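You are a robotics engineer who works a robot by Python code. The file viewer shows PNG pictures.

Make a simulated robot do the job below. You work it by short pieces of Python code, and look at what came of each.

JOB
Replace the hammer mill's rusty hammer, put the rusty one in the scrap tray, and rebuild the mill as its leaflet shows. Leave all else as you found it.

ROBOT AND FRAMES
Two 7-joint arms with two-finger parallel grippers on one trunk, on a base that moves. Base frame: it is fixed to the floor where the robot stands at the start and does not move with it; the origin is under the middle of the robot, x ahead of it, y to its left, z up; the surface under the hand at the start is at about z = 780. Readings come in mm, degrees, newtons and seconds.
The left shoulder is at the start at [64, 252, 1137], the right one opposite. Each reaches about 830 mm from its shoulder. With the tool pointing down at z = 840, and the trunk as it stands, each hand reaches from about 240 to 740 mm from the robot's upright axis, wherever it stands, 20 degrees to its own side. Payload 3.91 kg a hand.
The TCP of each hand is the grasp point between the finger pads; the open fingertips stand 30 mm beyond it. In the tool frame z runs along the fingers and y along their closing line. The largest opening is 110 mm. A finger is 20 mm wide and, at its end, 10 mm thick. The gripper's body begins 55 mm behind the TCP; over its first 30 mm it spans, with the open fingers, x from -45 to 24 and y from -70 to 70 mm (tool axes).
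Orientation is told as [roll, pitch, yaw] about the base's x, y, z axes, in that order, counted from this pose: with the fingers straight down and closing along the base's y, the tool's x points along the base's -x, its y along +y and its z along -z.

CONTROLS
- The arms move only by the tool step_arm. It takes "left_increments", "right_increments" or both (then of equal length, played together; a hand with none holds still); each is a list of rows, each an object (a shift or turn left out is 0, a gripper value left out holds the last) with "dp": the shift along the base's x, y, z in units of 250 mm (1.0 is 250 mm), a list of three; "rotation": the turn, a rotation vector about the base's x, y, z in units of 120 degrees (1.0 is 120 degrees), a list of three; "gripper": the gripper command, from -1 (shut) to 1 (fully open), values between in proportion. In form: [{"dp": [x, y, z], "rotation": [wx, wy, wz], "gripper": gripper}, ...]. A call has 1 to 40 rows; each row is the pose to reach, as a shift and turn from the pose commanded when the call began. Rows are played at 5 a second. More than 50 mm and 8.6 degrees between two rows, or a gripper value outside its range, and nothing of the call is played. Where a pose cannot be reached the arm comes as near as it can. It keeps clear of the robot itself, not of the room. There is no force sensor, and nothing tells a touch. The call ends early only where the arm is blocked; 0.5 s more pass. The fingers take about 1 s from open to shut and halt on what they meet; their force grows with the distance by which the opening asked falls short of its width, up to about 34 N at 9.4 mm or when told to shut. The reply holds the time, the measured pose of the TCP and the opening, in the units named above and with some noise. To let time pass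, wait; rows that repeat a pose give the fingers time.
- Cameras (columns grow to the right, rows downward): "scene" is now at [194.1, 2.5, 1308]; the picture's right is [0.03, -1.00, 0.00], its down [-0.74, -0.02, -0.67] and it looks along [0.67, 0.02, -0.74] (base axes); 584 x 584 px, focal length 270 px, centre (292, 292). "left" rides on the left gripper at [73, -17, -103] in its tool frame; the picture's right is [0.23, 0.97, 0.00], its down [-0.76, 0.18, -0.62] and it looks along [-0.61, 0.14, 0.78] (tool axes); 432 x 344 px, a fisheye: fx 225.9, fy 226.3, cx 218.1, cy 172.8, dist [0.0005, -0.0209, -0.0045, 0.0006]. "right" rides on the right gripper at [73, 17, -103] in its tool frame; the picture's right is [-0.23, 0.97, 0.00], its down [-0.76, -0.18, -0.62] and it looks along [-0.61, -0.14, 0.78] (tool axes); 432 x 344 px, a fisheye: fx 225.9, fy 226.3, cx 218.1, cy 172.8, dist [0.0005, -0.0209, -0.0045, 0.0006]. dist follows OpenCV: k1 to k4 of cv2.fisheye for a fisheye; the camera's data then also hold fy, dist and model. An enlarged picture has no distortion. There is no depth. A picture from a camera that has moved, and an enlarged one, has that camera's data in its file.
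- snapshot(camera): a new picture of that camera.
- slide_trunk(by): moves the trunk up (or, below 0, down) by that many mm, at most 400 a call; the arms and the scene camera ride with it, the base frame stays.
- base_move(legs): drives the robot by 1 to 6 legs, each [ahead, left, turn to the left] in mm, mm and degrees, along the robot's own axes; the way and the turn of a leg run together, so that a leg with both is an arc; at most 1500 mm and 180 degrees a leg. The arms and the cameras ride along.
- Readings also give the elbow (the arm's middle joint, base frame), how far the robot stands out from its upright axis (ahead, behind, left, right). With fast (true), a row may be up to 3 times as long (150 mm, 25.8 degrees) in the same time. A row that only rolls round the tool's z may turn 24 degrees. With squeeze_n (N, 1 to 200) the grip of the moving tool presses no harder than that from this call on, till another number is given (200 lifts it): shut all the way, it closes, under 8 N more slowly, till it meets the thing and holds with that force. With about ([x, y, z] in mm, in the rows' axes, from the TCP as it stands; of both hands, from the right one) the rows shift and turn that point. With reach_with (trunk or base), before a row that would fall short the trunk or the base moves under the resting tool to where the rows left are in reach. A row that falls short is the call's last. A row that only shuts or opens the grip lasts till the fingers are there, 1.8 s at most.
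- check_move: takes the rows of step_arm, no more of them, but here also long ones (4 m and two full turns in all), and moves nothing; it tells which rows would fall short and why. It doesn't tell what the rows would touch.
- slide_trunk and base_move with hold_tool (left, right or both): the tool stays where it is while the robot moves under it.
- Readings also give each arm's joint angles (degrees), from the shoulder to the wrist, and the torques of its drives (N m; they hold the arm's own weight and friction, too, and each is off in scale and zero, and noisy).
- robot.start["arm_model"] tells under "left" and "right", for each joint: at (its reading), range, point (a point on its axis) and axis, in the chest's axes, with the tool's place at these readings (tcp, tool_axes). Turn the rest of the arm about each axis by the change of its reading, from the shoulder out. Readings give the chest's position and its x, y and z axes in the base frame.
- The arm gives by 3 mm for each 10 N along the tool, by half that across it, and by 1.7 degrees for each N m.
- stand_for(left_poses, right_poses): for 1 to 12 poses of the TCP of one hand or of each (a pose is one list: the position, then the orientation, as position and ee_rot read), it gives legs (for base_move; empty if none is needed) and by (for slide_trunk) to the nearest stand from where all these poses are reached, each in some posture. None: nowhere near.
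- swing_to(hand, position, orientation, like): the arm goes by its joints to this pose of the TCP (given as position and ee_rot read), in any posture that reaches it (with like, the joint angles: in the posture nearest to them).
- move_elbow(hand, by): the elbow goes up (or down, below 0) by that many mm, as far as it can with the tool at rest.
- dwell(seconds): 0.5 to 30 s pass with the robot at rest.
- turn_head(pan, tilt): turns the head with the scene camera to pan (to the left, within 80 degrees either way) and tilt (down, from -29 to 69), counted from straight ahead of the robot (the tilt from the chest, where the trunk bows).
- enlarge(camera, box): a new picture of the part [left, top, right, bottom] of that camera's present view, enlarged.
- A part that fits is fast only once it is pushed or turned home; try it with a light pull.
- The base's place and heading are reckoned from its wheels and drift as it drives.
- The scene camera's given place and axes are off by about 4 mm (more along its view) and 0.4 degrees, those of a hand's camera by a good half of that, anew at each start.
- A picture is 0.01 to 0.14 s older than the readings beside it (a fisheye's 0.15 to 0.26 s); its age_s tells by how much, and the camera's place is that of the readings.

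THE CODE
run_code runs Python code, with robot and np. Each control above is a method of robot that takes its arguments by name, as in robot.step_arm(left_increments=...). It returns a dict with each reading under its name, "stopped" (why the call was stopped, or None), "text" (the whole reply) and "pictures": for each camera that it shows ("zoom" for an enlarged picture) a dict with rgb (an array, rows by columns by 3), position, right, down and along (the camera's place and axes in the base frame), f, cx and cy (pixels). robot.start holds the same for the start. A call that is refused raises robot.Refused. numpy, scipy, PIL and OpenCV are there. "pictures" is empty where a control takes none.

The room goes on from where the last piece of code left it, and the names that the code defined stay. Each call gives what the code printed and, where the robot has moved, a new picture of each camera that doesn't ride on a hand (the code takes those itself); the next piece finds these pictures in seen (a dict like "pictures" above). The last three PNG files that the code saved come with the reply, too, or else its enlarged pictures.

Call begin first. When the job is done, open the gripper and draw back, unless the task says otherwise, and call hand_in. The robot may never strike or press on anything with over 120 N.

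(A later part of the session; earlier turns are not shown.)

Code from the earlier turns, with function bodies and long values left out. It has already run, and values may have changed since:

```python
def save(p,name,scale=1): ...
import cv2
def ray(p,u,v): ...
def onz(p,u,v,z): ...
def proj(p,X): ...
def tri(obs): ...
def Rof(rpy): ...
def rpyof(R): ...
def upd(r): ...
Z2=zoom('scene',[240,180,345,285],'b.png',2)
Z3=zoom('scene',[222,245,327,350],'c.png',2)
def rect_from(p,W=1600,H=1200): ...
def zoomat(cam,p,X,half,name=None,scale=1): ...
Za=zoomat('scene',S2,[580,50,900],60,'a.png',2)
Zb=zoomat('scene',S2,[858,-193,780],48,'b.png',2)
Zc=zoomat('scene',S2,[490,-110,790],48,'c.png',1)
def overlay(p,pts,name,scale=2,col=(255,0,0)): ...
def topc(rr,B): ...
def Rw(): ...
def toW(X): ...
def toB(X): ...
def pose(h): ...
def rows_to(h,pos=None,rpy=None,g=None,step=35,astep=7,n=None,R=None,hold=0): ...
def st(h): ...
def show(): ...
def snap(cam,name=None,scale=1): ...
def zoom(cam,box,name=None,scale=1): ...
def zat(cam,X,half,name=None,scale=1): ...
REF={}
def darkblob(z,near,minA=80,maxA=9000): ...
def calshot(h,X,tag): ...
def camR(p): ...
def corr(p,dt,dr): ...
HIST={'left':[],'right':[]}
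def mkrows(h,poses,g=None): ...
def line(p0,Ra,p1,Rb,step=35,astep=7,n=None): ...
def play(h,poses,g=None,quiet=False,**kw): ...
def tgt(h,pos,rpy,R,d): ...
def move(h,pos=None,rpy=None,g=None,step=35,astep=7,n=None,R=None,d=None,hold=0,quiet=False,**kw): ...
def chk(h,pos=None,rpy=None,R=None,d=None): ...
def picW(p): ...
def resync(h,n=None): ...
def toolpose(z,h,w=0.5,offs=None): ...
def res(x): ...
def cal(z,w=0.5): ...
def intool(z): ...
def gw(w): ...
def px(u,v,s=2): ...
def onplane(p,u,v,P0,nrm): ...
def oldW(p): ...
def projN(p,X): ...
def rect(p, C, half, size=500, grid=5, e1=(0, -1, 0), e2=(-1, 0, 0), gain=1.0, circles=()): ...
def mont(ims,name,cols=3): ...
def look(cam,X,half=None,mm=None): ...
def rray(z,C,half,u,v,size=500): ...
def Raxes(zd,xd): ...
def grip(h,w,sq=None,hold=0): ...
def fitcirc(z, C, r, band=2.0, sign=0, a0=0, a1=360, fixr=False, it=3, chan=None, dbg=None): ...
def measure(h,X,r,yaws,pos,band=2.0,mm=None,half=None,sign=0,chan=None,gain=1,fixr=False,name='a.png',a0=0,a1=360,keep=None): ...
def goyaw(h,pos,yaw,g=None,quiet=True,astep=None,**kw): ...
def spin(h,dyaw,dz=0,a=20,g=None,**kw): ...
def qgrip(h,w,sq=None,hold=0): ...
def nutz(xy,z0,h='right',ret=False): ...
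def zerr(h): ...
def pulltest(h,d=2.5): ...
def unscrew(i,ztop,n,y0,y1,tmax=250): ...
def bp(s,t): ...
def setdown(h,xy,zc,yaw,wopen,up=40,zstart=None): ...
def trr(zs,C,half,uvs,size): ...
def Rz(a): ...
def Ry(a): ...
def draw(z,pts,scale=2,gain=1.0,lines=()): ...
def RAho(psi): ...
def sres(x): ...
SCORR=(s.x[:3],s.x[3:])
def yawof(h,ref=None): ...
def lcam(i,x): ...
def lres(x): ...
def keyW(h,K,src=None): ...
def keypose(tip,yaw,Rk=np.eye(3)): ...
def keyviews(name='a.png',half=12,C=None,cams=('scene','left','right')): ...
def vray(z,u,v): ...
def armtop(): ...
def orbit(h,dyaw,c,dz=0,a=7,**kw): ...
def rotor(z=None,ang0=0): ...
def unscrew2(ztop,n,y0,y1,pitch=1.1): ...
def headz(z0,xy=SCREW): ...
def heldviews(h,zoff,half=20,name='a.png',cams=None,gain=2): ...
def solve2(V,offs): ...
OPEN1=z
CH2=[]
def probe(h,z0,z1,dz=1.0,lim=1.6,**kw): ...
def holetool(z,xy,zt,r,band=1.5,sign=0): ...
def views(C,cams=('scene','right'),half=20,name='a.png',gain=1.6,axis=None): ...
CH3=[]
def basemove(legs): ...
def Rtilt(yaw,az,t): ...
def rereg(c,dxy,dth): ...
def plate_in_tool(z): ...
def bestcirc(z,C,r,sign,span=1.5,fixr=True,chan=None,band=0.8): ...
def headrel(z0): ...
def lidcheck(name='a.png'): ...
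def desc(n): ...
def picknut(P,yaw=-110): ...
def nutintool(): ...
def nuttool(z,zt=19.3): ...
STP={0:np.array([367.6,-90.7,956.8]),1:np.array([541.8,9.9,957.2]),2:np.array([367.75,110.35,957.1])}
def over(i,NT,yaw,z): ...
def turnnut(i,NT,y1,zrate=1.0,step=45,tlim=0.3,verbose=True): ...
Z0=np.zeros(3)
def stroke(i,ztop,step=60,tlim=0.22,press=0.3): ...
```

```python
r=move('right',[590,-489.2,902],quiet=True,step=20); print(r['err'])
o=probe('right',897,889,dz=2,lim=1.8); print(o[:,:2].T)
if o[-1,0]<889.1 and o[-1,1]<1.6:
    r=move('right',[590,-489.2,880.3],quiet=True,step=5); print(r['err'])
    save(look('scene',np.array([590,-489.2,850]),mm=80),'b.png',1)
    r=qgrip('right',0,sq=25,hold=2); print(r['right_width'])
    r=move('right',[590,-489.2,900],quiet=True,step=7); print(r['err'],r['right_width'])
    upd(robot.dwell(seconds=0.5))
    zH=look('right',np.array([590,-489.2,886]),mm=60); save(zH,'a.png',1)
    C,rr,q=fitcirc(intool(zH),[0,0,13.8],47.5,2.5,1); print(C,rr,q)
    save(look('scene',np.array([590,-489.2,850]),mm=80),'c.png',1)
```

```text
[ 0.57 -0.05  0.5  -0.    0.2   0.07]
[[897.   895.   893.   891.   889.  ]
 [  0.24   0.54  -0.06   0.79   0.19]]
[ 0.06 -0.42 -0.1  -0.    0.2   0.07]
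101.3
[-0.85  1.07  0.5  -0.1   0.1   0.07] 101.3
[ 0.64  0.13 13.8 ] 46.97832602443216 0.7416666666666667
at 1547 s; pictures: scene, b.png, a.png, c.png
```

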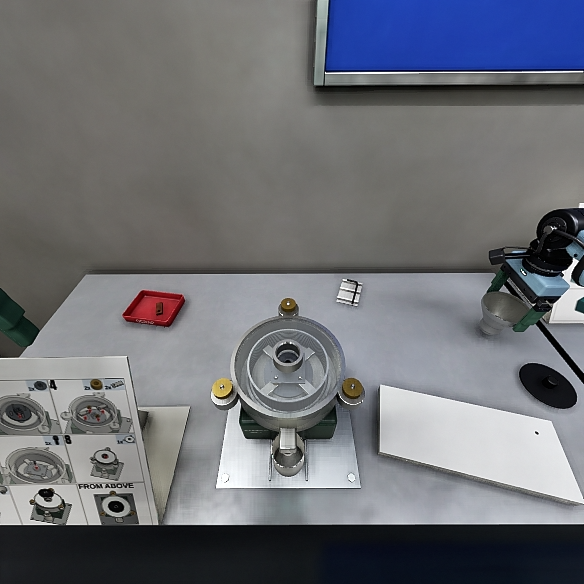

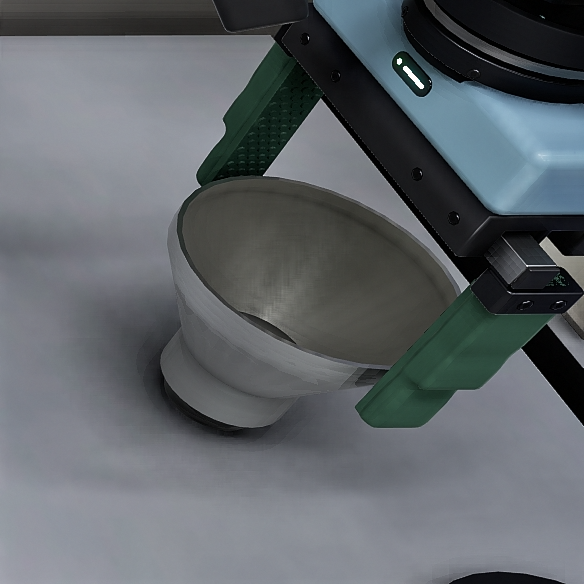

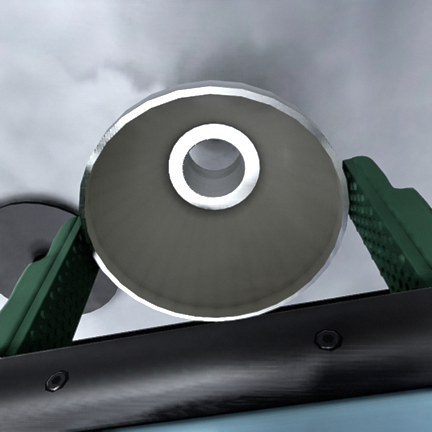

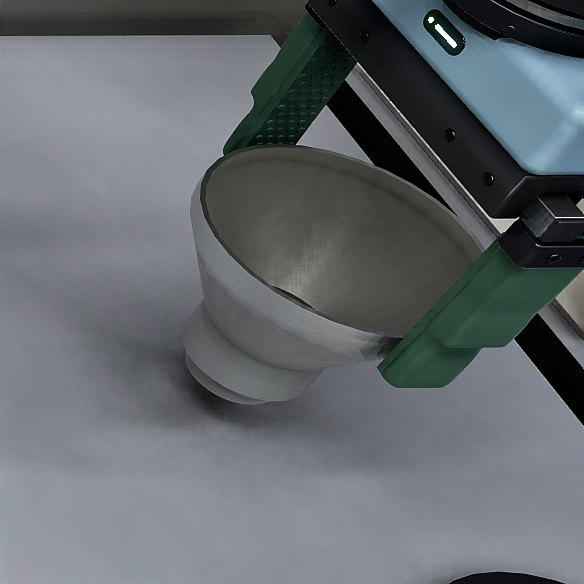

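```python
move('right',[585,-470,1000],quiet=True,step=25)
move('right',[540,-330,1105],quiet=True,step=25)
r=move('right',[425.4,9.8,1105],quiet=True,step=25); print(r['err'],r['right_width'])
r=move('right',[425.4,9.8,1085],quiet=True,step=10); print(r['err'])
r=move('right',[425.4,9.8,1068],quiet=True,step=10); print(r['err'])
upd(robot.dwell(seconds=0.5))
print(np.array(HIST['right'])[-6:].mean(0))
zH2=look('right',np.array([425.4,9.8,1054]),mm=60)
for zz in (zH,zH2):
    q=intool(zz); print(fitcirc(q,[0,0,14.5],47.4,2.5,1)); print(fitcirc(q,[0,0,70],21,4,-1))
V=views(np.array([425.4,9.8,965]),cams=('scene',),half=45)
save(zH2,'b.png',1)
```

```text
[-0.9   0.27 -0.1  -0.1   0.2  -0.03] 101.3
[-1.77 -1.28  0.4  -0.1   0.2   0.07]
[-0.37 -0.72  1.4  -0.1   0.2  -0.03]
[-0.85  0.23  0.53 -0.1   0.18  0.02]
(array([ 0.2 ,  0.03, 14.5 ]), np.float64(47.263916042195085), 0.725)
(array([-0.97, -0.28, 70.  ]), np.float64(22.19911985671892), 0.8666666666666667)
(array([ 0.03,  1.37, 14.5 ]), np.float64(48.18921453598092), 0.3416666666666667)
(array([-0.99, -0.38, 70.  ]), np.float64(22.159488565142475), 0.5333333333333333)
at 1556 s; pictures: scene, a.png, b.png
```

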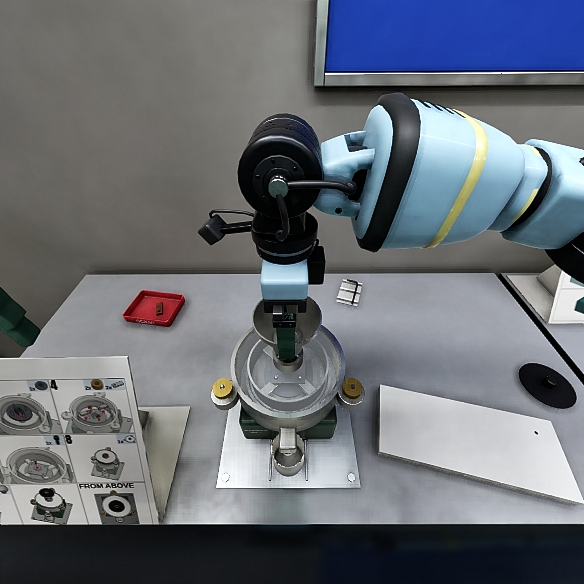

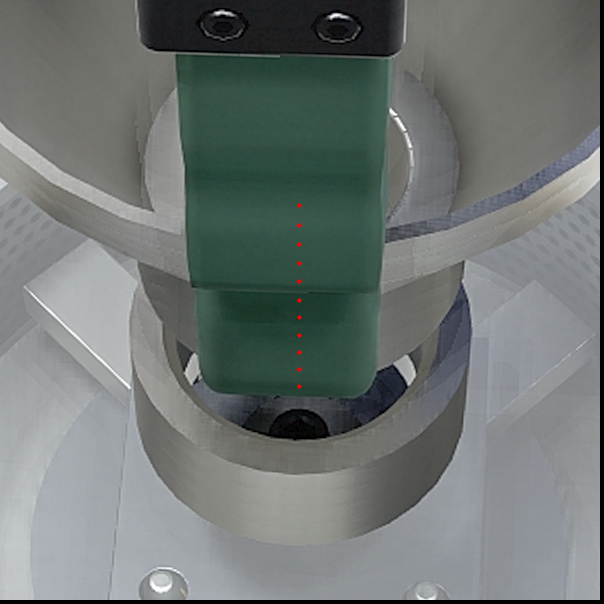

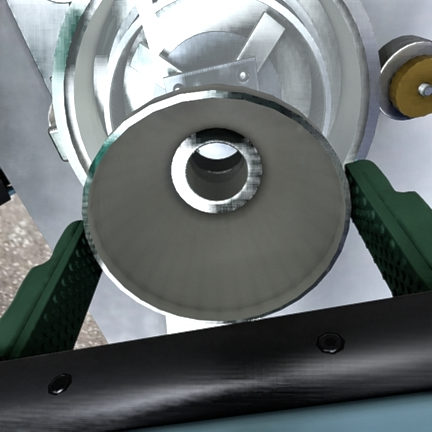

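```python
resync('right',6)
r=move('right',[425.4,9.8,1063],quiet=True,step=10); print(r['err'])
o=probe('right',1061,1050,dz=1,lim=1.8); print(o[:,:2].T)
if o[-1,0]<1050.1 and o[-1,1]<1.6:
    o=probe('right',1049,1042,dz=1,lim=2.2); print(o[:,:2].T)
show()
V=views(np.array([425.4,9.8,965]),cams=('scene',),half=45)
```

```text
resync right [-0.85  0.23  0.53 -0.1   0.18  0.02] 6
[ 1.02 -0.79 -0.2  -0.    0.02  0.05]
[[1061.   1060.   1059.   1058.   1057.   1056.   1055.   1054.   1053.
  1052.   1051.   1050.  ]
 [   0.06    0.41   -0.89    0.01   -0.14   -0.74    0.26    0.56    0.16
     0.56    1.16    0.36]]
[[1049.   1048.   1047.   1046.   1045.   1044.  ]
 [  -0.54    0.36    0.36    1.14    2.11    3.11]]
t 1565.0 chest [  37.28    1.75 1174.2 ]
  left [ 328.9  328.8 1149.3] [-0.1  0.1 10.1] w 109.7 q [136.6, 73.2, -79.2, 128.5, 116.8, -110.4, 71.1] elb [ 170.25  562.35 1218.1 ]
  right [ 425.     8.2 1047.3] [ -0.3   0.  -89.9] w 101.3 q [123.0, 12.9, -88.0, 99.8, -80.3, 92.6, -2.8] elb [ 379.99 -294.56 1221.4 ]
at 1565 s; pictures: scene, a.png
```

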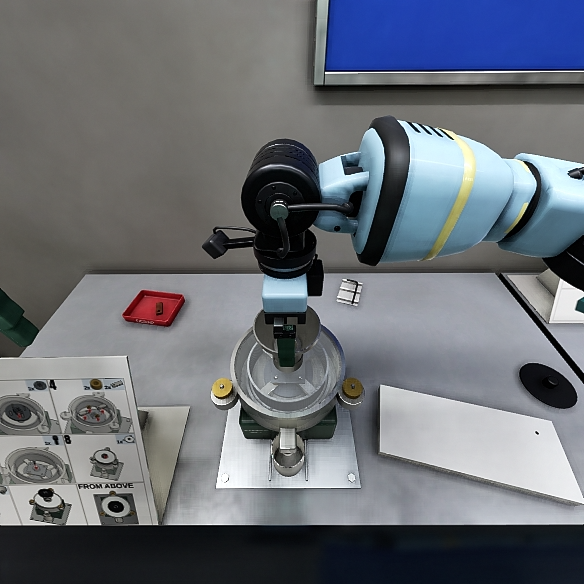

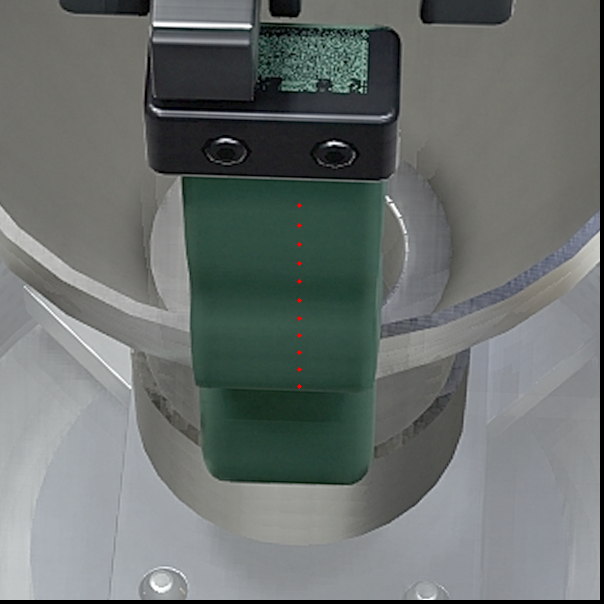

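```python
H0=list(HIST['right'])
for zc in [1042.5,1041.5,1044,1046,1047,1047.7,1048.3]:
    r=move('right',[425.4,9.8,zc],quiet=True); print(zc,round(pose('right')[0][2],2),round(zerr('right'),2),r['right_joint torques'][:4],r['right_width'])
HIST['right']=H0
```

```text
1042.5 1047.3 4.61 [11.28, 0.08, 4.33, -1.96] 101.3
1041.5 1047.3 5.61 [10.92, 0.62, 4.22, -2.44] 101.3
1044 1047.3 3.11 [13.31, 1.6, 6.69, -2.09] 101.3
1046 1047.3 1.11 [14.0, 2.2, 7.47, -2.32] 101.3
1047 1047.3 0.11 [14.8, 2.11, 7.95, -3.5] 101.3
1047.7 1047.3 -0.59 [15.36, 2.31, 9.09, -3.11] 101.3
1048.3 1047.3 -1.19 [14.65, 1.79, 9.19, -3.7] 101.3
at 1568 s; pictures: scene
```

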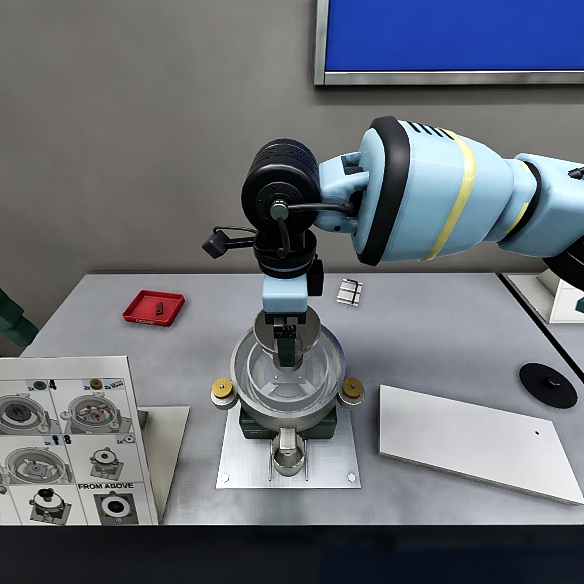

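```python
H0=list(HIST['right'])
move('right',[425.4,9.8,1043],quiet=True); move('right',[425.4,9.8,1046.3],quiet=True); HIST['right']=H0
r=qgrip('right',110,hold=3); print(r['right_width'])
move('right',[425.4,9.8,1105],quiet=True,step=15)
HR=measure('right',[425.4,9.8,1033],47.4,[-10,-170,-90],[425.4,9.8,1105],band=2.5,sign=1,name='a.png',mm=60,half=60)
print(np.array(HIST['right'])[-5:].mean(0))
```

```text
110.0
   -10 [ 425.38    9.24 1033.  ] 47.49 0.56
   -170 [ 425.22    9.96 1033.  ] 47.22 0.65
   -90 [ 424.9     9.72 1033.  ] 47.22 0.55
tri [ 425.16    9.7  1033.28] [0.41, 0.31, 0.27]
[ 0.73 -0.08 -0.38 -0.03 -0.    0.08]
at 1577 s; pictures: scene, a.png
```

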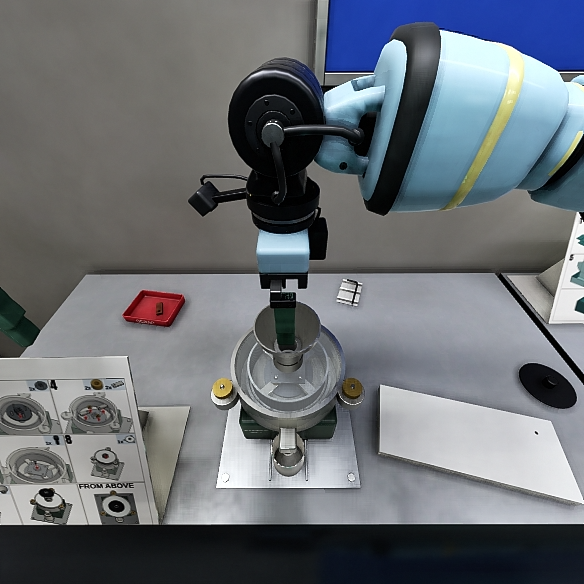

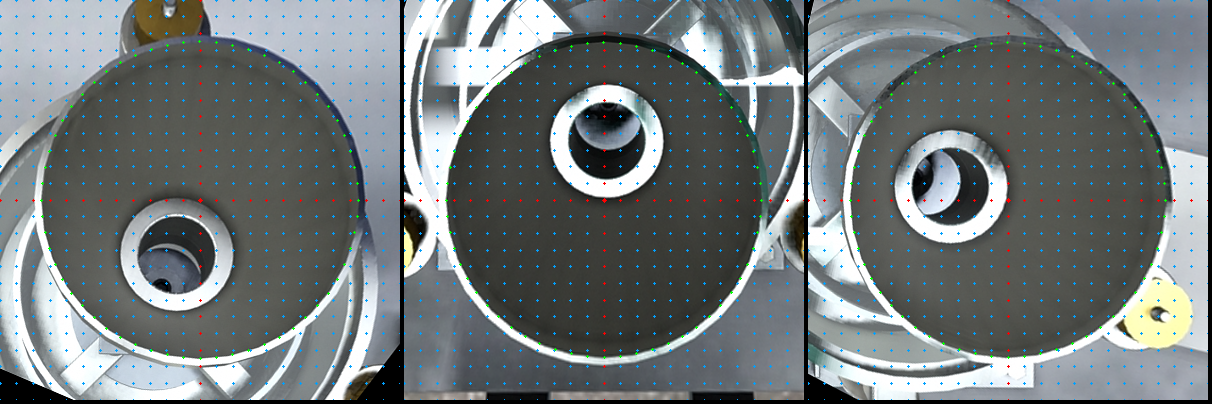

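```python
move('right',[440,-300,1105],quiet=True)
move('right',[450,-555,900],quiet=True); qgrip('right',60,sq=200)
move('right',[450,-555,865],quiet=True); resync('right',4)
r=move('right',[450,-555,865],quiet=True); print(r['err'])
KZ=[]
KP=measure('right',[450,-555,806.3],10.75,[-10,-170,-90],[450,-555,865],band=2.5,name='a.png',mm=22,half=18,gain=2,keep=KZ)
print(np.array(HIST['right'])[-5:].mean(0))
z=look('right',np.array([450,-555,790]),mm=62); mont([rect(z,[450,-555,788.5],60,size=500,gain=2)],'b.png',1)
```

```text
resync right [ 0.81 -0.36 -0.53 -0.17 -0.15  0.15] 4
[-0.08 -0.65 -0.7   0.07  0.05  0.02]
   -10 [ 450.92 -554.24  806.3 ] 9.62 0.38
   -170 [ 450.38 -554.32  806.3 ] 10.73 0.57
   -90 [ 450.13 -553.25  806.3 ] 10.63 0.63
tri [ 450.44 -553.96  806.29] [0.51, 0.36, 0.72]
[-0.86 -0.36  0.1  -0.04 -0.01 -0.05]
at 1590 s; pictures: scene, a.png, b.png
```

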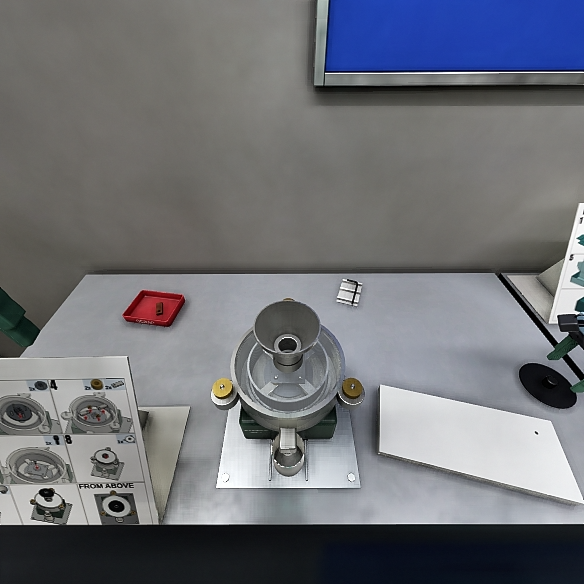

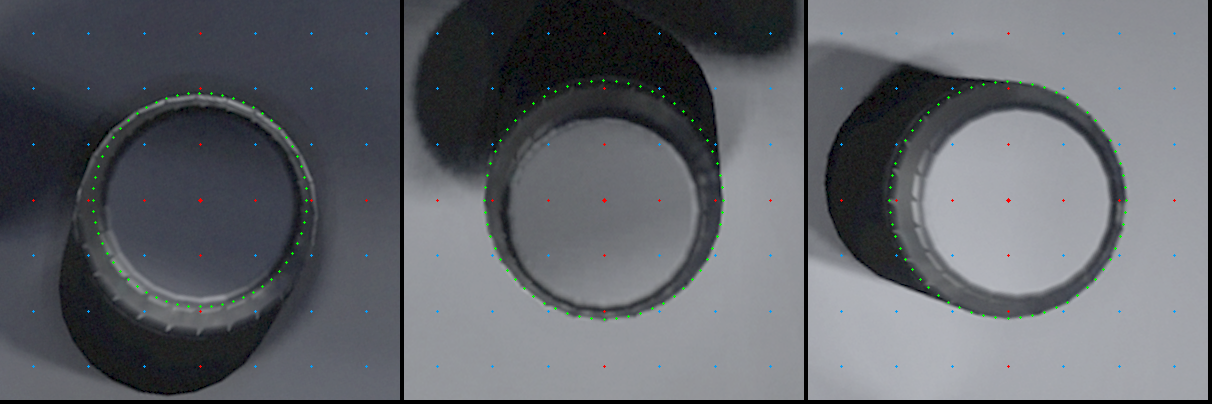

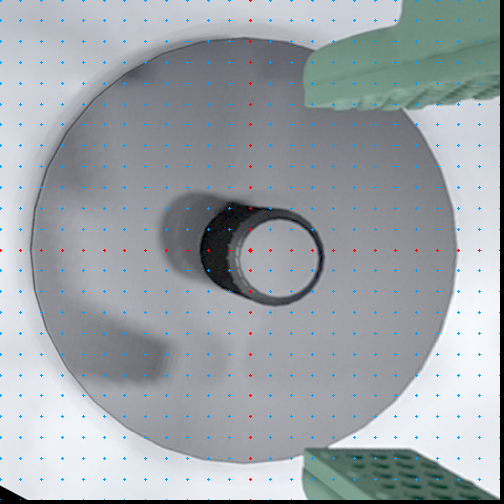

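```python
resync('right',5); qgrip('right',46)
move('right',[450.3,-554.0,835],quiet=True,step=15)
r=move('right',[450.3,-554.0,820.5],quiet=True,step=6); print(r['err'])
r=qgrip('right',0,sq=15,hold=2); print(r['right_width'])
r=move('right',[450.3,-554.0,850],quiet=True,step=8); print(r['err'],r['right_width'])
upd(robot.dwell(seconds=0.5))
zC=look('right',np.array([450,-554,820]),mm=62); q=intool(zC)
for zz in (32,33,34): print(fitcirc(q,[0,0,zz],51,2.5,0))
print(fitcirc(q,[0,0,13],8.7,1.5,-1))
save(zC,'a.png',1); save(look('scene',np.array([450,-554,820]),mm=70),'b.png',1)
```

```text
resync right [-0.86 -0.36  0.1  -0.04 -0.01 -0.05] 5
[-0.1   1.39  0.6  -0.06 -0.19 -0.18]
21.1
[ 0.21  1.7  -0.2  -0.06 -0.19 -0.18] 21.1
(array([-0.06, -0.02, 32.  ]), np.float64(50.83123249222857), 0.6166666666666666)
(array([-0.58, -0.14, 33.  ]), np.float64(51.190442047376756), 0.6583333333333333)
(array([-1.12, -0.24, 34.  ]), np.float64(51.5401033151367), 0.6166666666666666)
(array([ 0.09,  0.21, 13.  ]), np.float64(8.184920036948602), 0.975)
at 1596 s; pictures: scene, a.png, b.png
```

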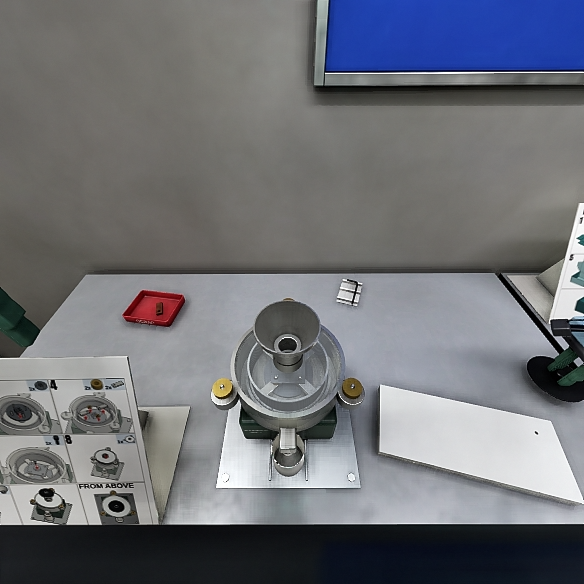

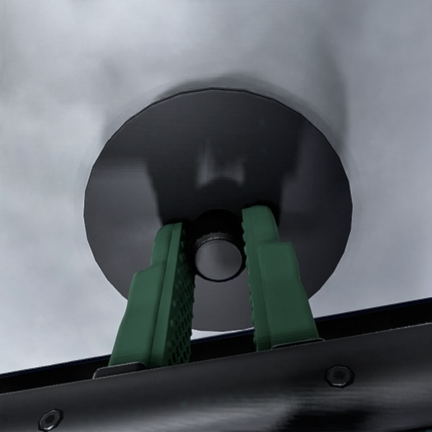

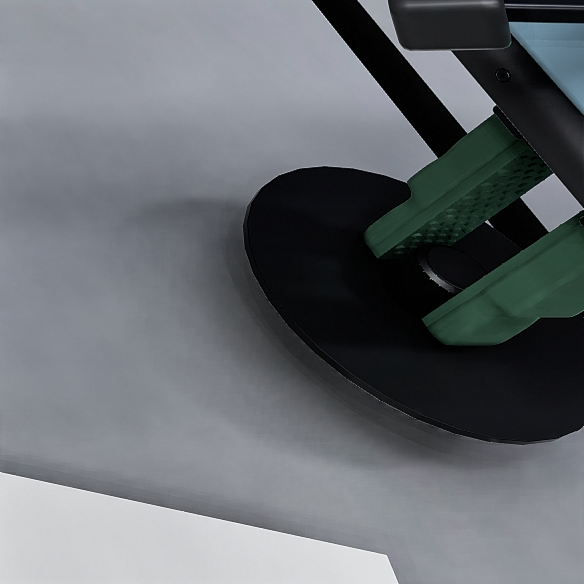

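```python
move('right',[450,-520,1000],quiet=True,step=25)
move('right',[440,-300,1110],quiet=True,step=25)
r=move('right',[425.2,9.7,1110],quiet=True,step=25); print(r['err'])
r=move('right',[425.2,9.7,1095],quiet=True,step=10); print(r['err'])
r=move('right',[425.2,9.7,1086],quiet=True,step=10); print(r['err'])
resync('right',4)
r=move('right',[425.2,9.7,1080],quiet=True,step=10); print(r['err'],r['right_width'])
V=views(np.array([425.2,9.7,1036]),cams=('scene',),half=62,gain=1.8)
zC2=look('right',np.array([425.2,9.7,1048]),mm=62); print(fitcirc(intool(zC2),[0,0,32],51,2.5,0))
```

```text
[ 0.57  0.99  0.1   0.24 -0.19 -0.18]
[ 0.25  0.36  1.5   0.34 -0.19 -0.18]
[ 0.25  0.36 -0.4   0.34 -0.09 -0.18]
resync right [ 0.36  1.06  0.4   0.22 -0.16 -0.18] 4
[ 0.05 -0.02  0.4   0.03  0.07  0.  ] 21.1
(array([ 0.05, -0.05, 32.  ]), np.float64(50.775170661367284), 0.5750000000000001)
at 1605 s; pictures: scene, a.png
```

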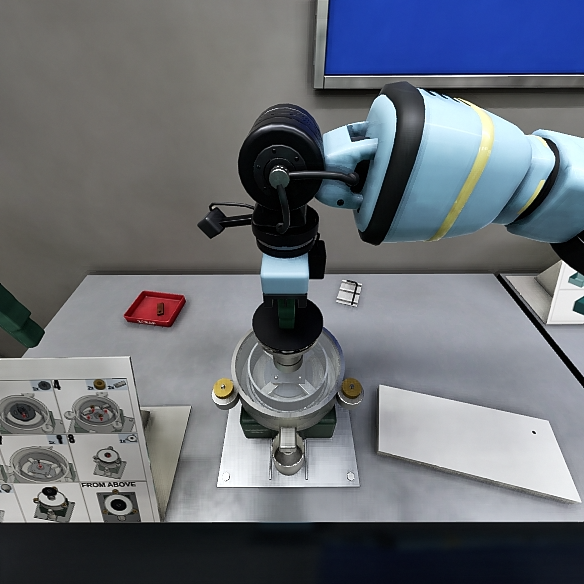

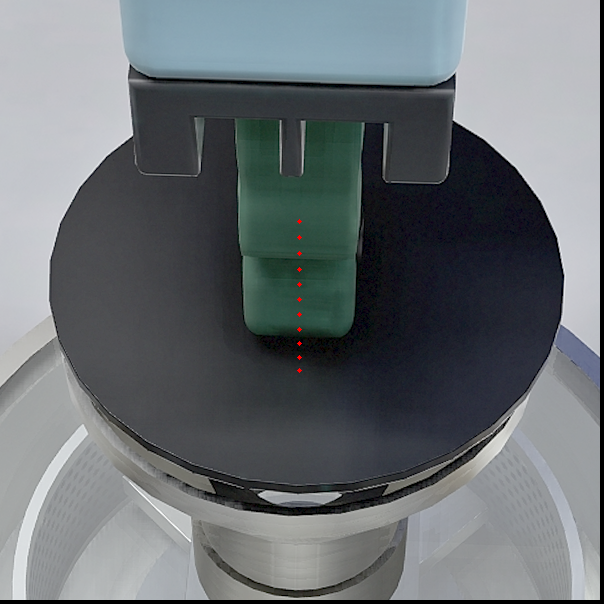

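```python
r=move('right',[425.2,10.9,1078],quiet=True,step=10); print(r['err'])
V=views(np.array([425.2,9.7,1036]),cams=('scene',),half=62,gain=1.8,name='b.png')
o=probe('right',1076,1064,dz=1,lim=1.8); print(o[:,:2].T)
show()
V=views(np.array([425.2,9.7,1036]),cams=('scene',),half=62,gain=1.8)
```

```text
[ 0.66 -0.81 -0.3   0.03  0.07  0.  ]
[[1076.   1075.   1074.   1073.   1072.   1071.   1070.   1069.   1068.
  1067.  ]
 [  -0.28   -0.63   -1.13   -0.13    0.42   -0.23   -0.18    0.82    1.47
     2.58]]
t 1610.7 chest [  36.27    1.95 1180.2 ]
  left [ 328.9  329.6 1150.9] [-0.1  0.1 10.1] w 109.7 q [135.9, 73.4, -80.3, 128.8, 115.9, -109.6, 70.7] elb [ 166.97  562.75 1223.5 ]
  right [ 426.7   10.6 1069.7] [  0.2   0.  -90.2] w 21.1 q [123.6, 12.6, -86.8, 98.8, -79.2, 93.8, -3.0] elb [ 378.64 -293.   1232.2 ]
at 1611 s; pictures: scene, b.png, a.png
```

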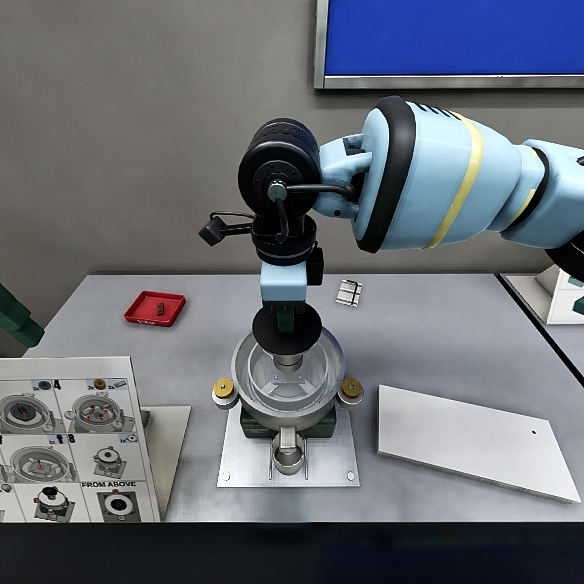

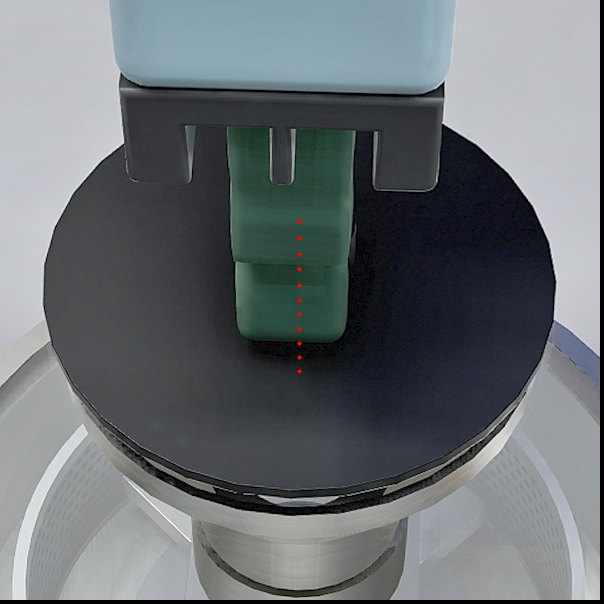

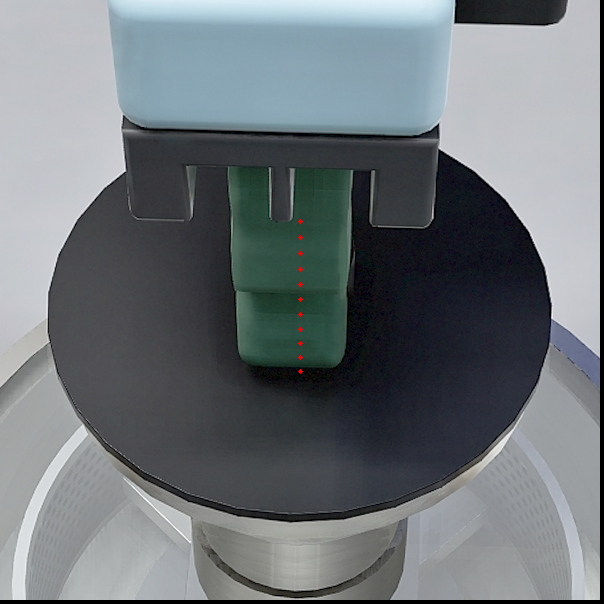

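```python
move('right',[425.2,10.9,1068.8],quiet=True); HIST['right'].pop()
r=qgrip('right',50,hold=3); print(r['right_width'])
move('right',[425.2,10.9,1115],quiet=True,step=12)
qgrip('right',110,sq=200,hold=1)
KP=measure('right',[425.3,9.7,1055.3],8.3,[-10,-170,-90],[425.3,9.7,1115],band=1.5,sign=-1,name='c.png',mm=22,half=18,gain=2)
move('right',[400,-300,1115],quiet=True)
upd(robot.dwell(seconds=0.5))
C=np.array([425.8,9.6,940.])
def sv(z,C,half):
    d=C-z['position']; d/=np.linalg.norm(d); e1=np.cross(d,[0,0,1.]); e1/=np.linalg.norm(e1); e2=np.cross(d,e1)
    return rect(z,C,half,size=600,grid=0,e1=e1,e2=e2,gain=1.3)
zF=look('scene',C,mm=170)
mont([sv(corr(REF['mill'],*SCORR) if 'tool' not in REF['mill'] and False else REF['mill'],C,165),sv(zF,C,165)],'a.png',2)
```

```text
50.4
   -10 [ 425.58   10.11 1055.3 ] 8.44 0.67
   -170 [ 425.47   10.13 1055.3 ] 8.44 0.98
   -90 [ 425.58    9.51 1055.3 ] 8.26 0.76
tri [ 425.57   10.01 1055.71] [0.22, 0.13, 0.3]
at 1625 s; pictures: scene, c.png, a.png
```

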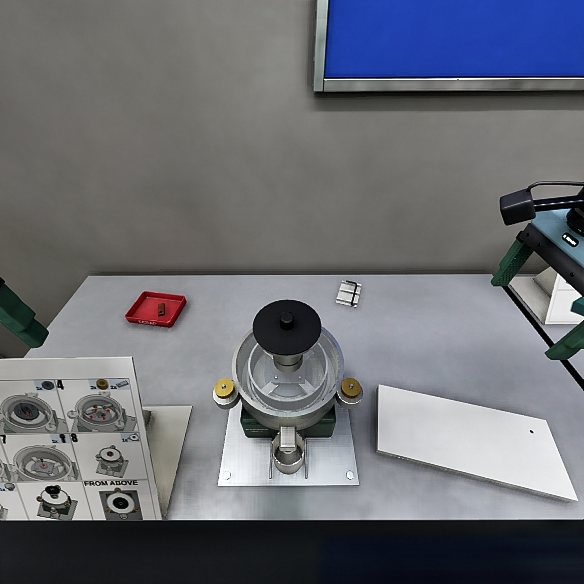

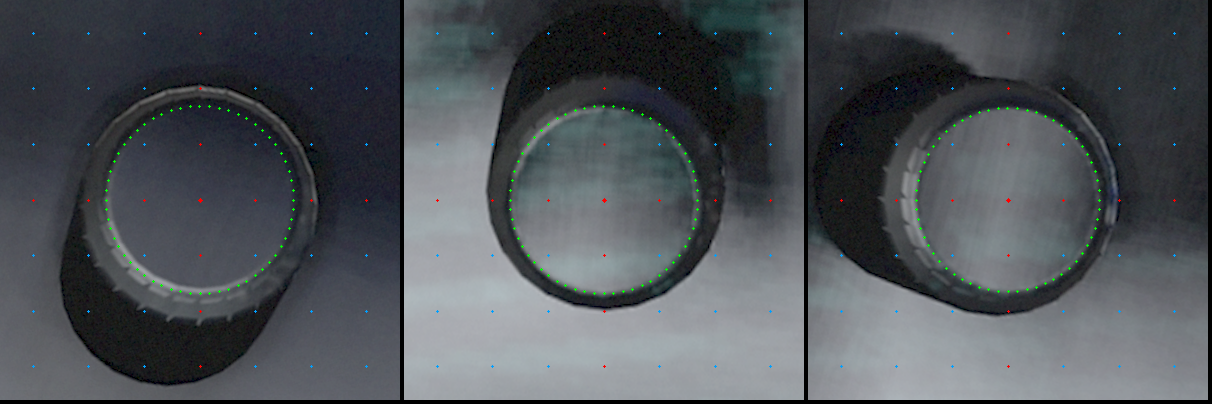

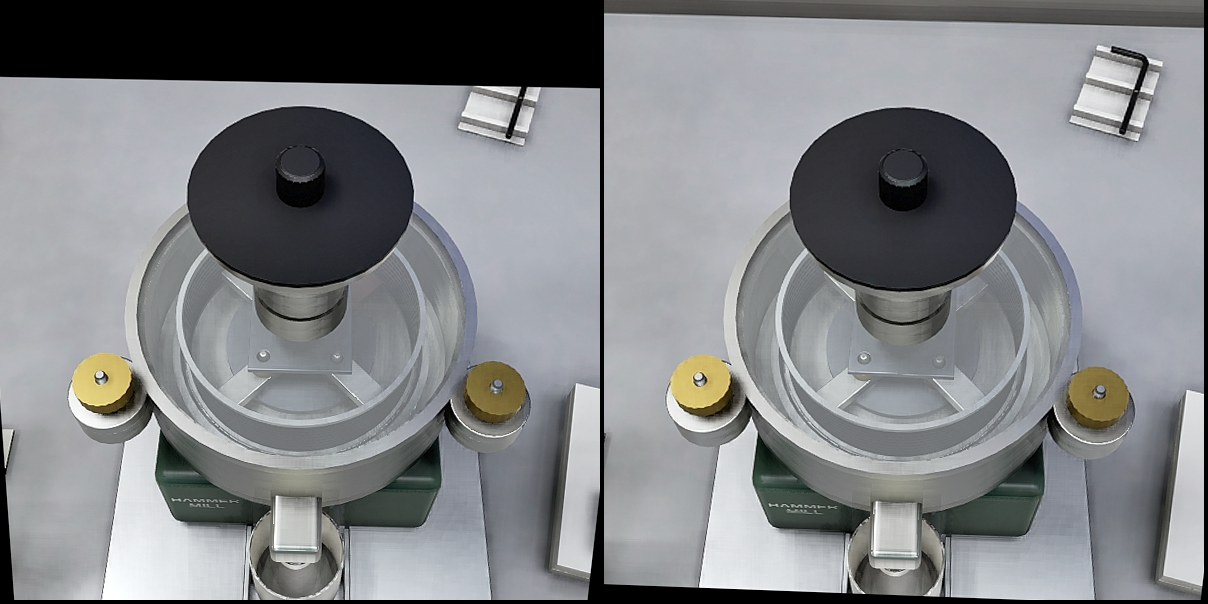

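```python
for n in ['OPEN0','OPEN1','CH','CH2','CH3','PLV0','PLV1','HG0','HG1','Z1','Z2','Z3','Za','Zb','Zc']:
    try: desc(n)
    except Exception as e: print(n,e)
upd(robot.turn_head(pan=32,tilt=52))
s=snap('scene'); save(s,'a.png',1.5)
```

```text
OPEN0 pic [ 191.93    3.42 1321.7 ] (584, 584, 3) 1610.0
OPEN1 pic [ 176.57    1.7  1353.47] (584, 584, 3) 1610.0
CH 4 ['tuple', 'tuple', 'tuple', 'tuple']
CH2 4 [(array([ 406.,   55., 1072.]), 816), (array([ 514.,   30., 1072.]), 816), (array([ 488.,  -78., 1072.]), 818), (array([ 378.,  -46., 1073.]), 823)]
CH3 3 [(array([ 406.,   55., 1072.]), 815), (array([ 513.,   30., 1072.]), 824), (array([ 377.,  -46., 1072.]), 816)]
PLV0 pic [ 350.39   27.84 1048.72] (432, 432, 3) 670.8
PLV1 pic [ 350.43   27.5  1101.34] (432, 432, 3) 670.3
HG0 pic [ 412.75   47.72 1029.75] (432, 432, 3) 1024.1
HG1 pic [ 268.92 -155.21  994.16] (432, 432, 3) 1017.0
Z1 pic [ 178.1   55.2 1324.1] (584, 584, 3) 901.6
Z2 pic [ 178.1   55.2 1324.1] (584, 584, 3) 1502.7
Z3 pic [ 178.1   55.2 1324.1] (584, 584, 3) 1502.7
Za pic [ 193.8   -7.1 1317.3] (584, 584, 3) 1314.9
Zb pic [ 193.8   -7.1 1317.3] (584, 584, 3) 1643.6
Zc pic [ 193.8   -7.1 1317.3] (584, 584, 3) 1643.6
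at 1627 s; pictures: scene, a.png
```

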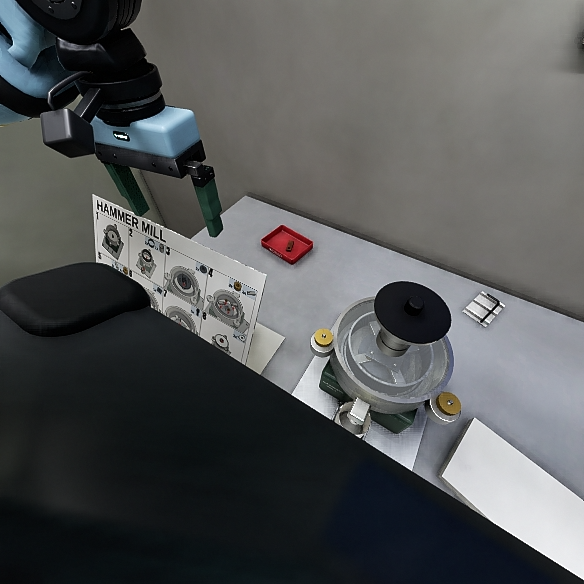

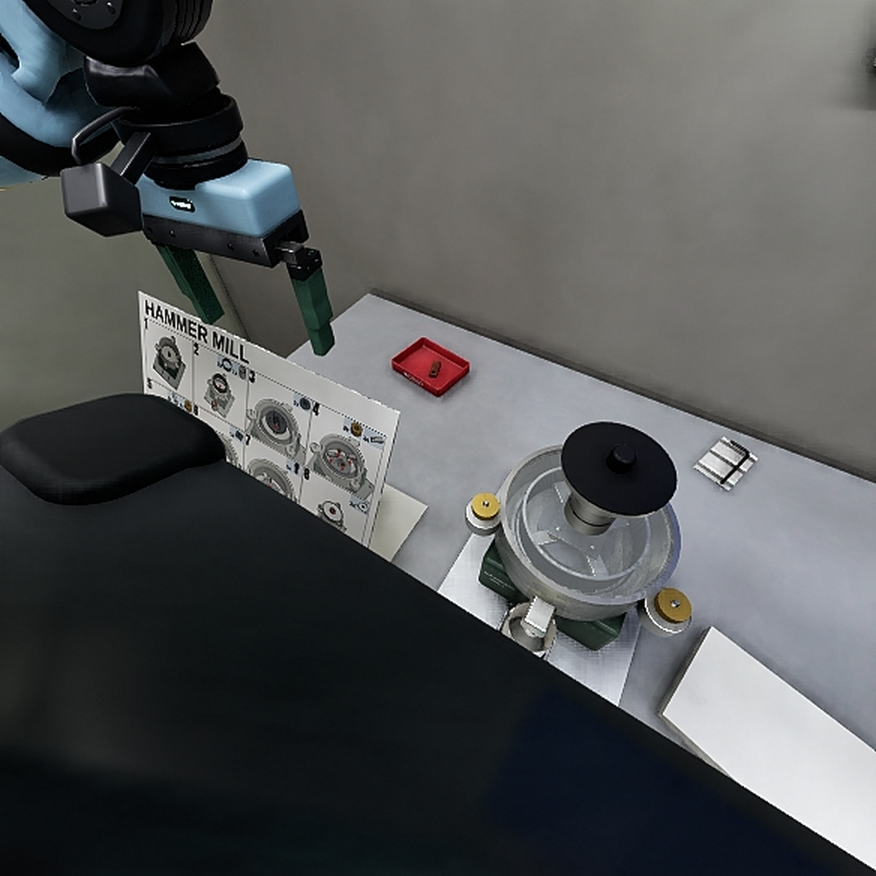

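```python
zt_=cal(zoom('scene',[237,195,337,295]))
upd(robot.turn_head(pan=0,tilt=45))
mont([cv2.resize(z['rgb'],(584,584)) for z in (Za,Zb,Zc,Z2,Z3,zt_)],'a.png',3)
mont([cv2.resize(z['rgb'],(500,500)) for z in (OPEN1,*CH3,CH2[0],CH2[2])],'b.png',3)
```

```text
at 1628 s; pictures: scene, a.png, b.png
```

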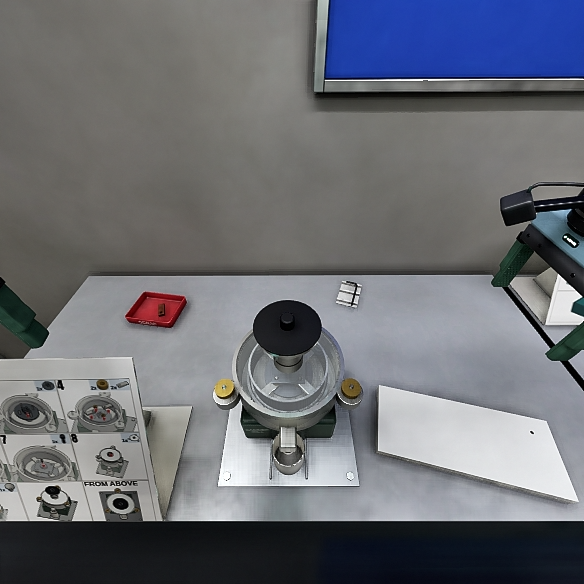

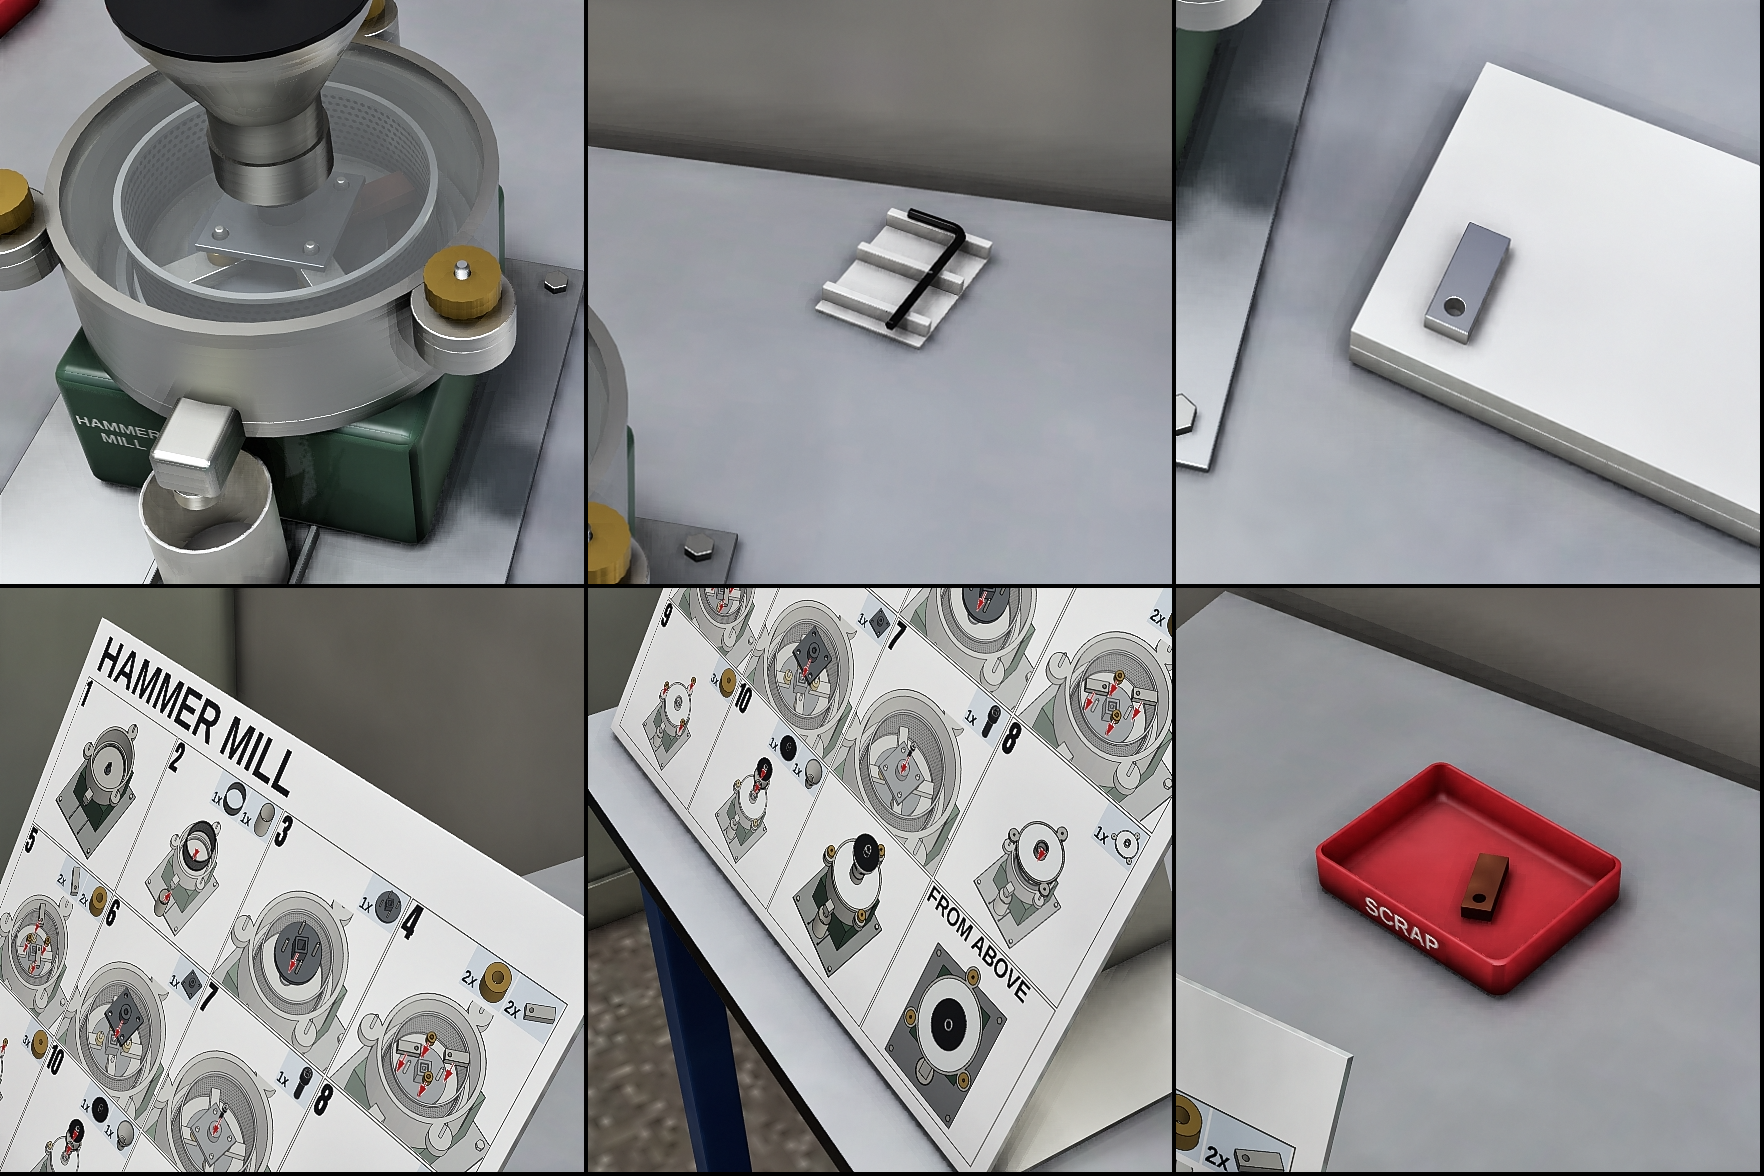

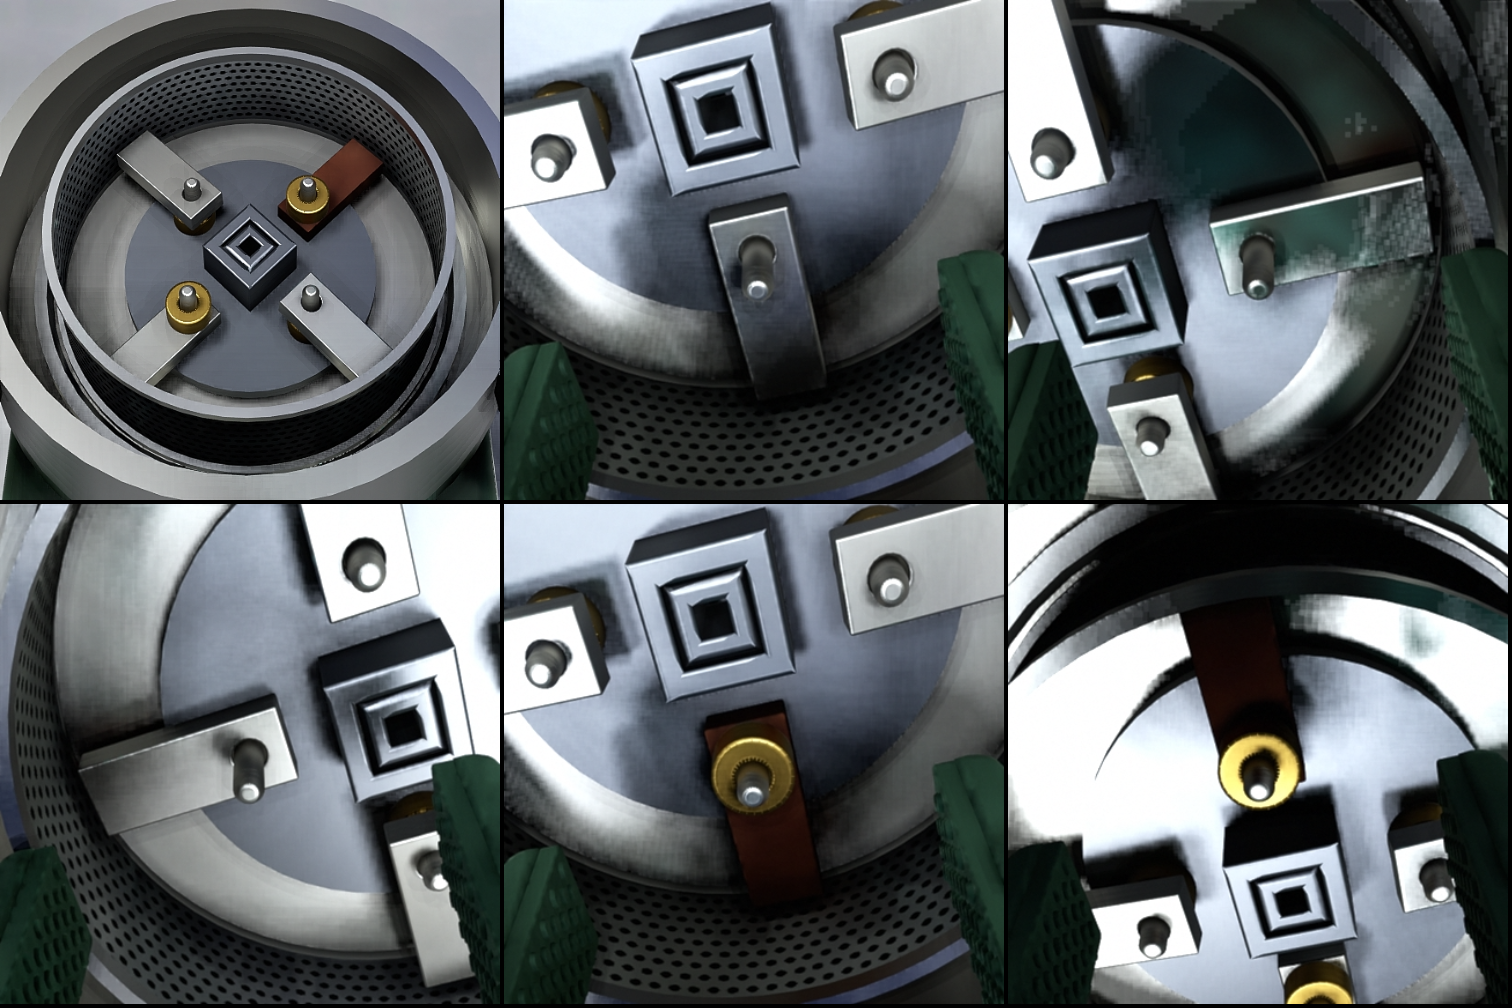

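```python
goyaw('right',[425,-270,1000],-262)
move('right',[425,-270,930],quiet=True); upd(robot.dwell(seconds=0.5))
z=look('right',np.array([425.8,-10,930.]),mm=140); C=np.array([425.8,-10,930.])
mont([sv(z,C,135)],'a.png',1)
z2=look('right',np.array([367.6,-90.7,935.]),mm=35); mont([sv(z2,np.array([367.6,-90.7,935.]),35)],'b.png',1)
move('right',[400,-300,1050],quiet=True)
goyaw('right',[330,-330,1150],-10)
qgrip('right',110,sq=200,hold=1)
upd(robot.dwell(seconds=3)); show()
```

```text
t 1647.1 chest [  35.83    2.33 1177.9 ]
  left [ 329.1  329.5 1150.8] [-0.1  0.1 10.1] w 109.7 q [134.4, 73.3, -78.1, 128.8, 116.0, -110.3, 71.0] elb [ 167.27  565.05 1219.2 ]
  right [ 330.7 -329.1 1149.1] [ 0.   0.1 -9.8] w 110.0 q [119.4, 72.1, -61.1, 128.2, -65.3, 115.2, -108.1] elb [ 178.69 -555.15 1196.9 ]
at 1647 s; pictures: scene, a.png, b.png
```

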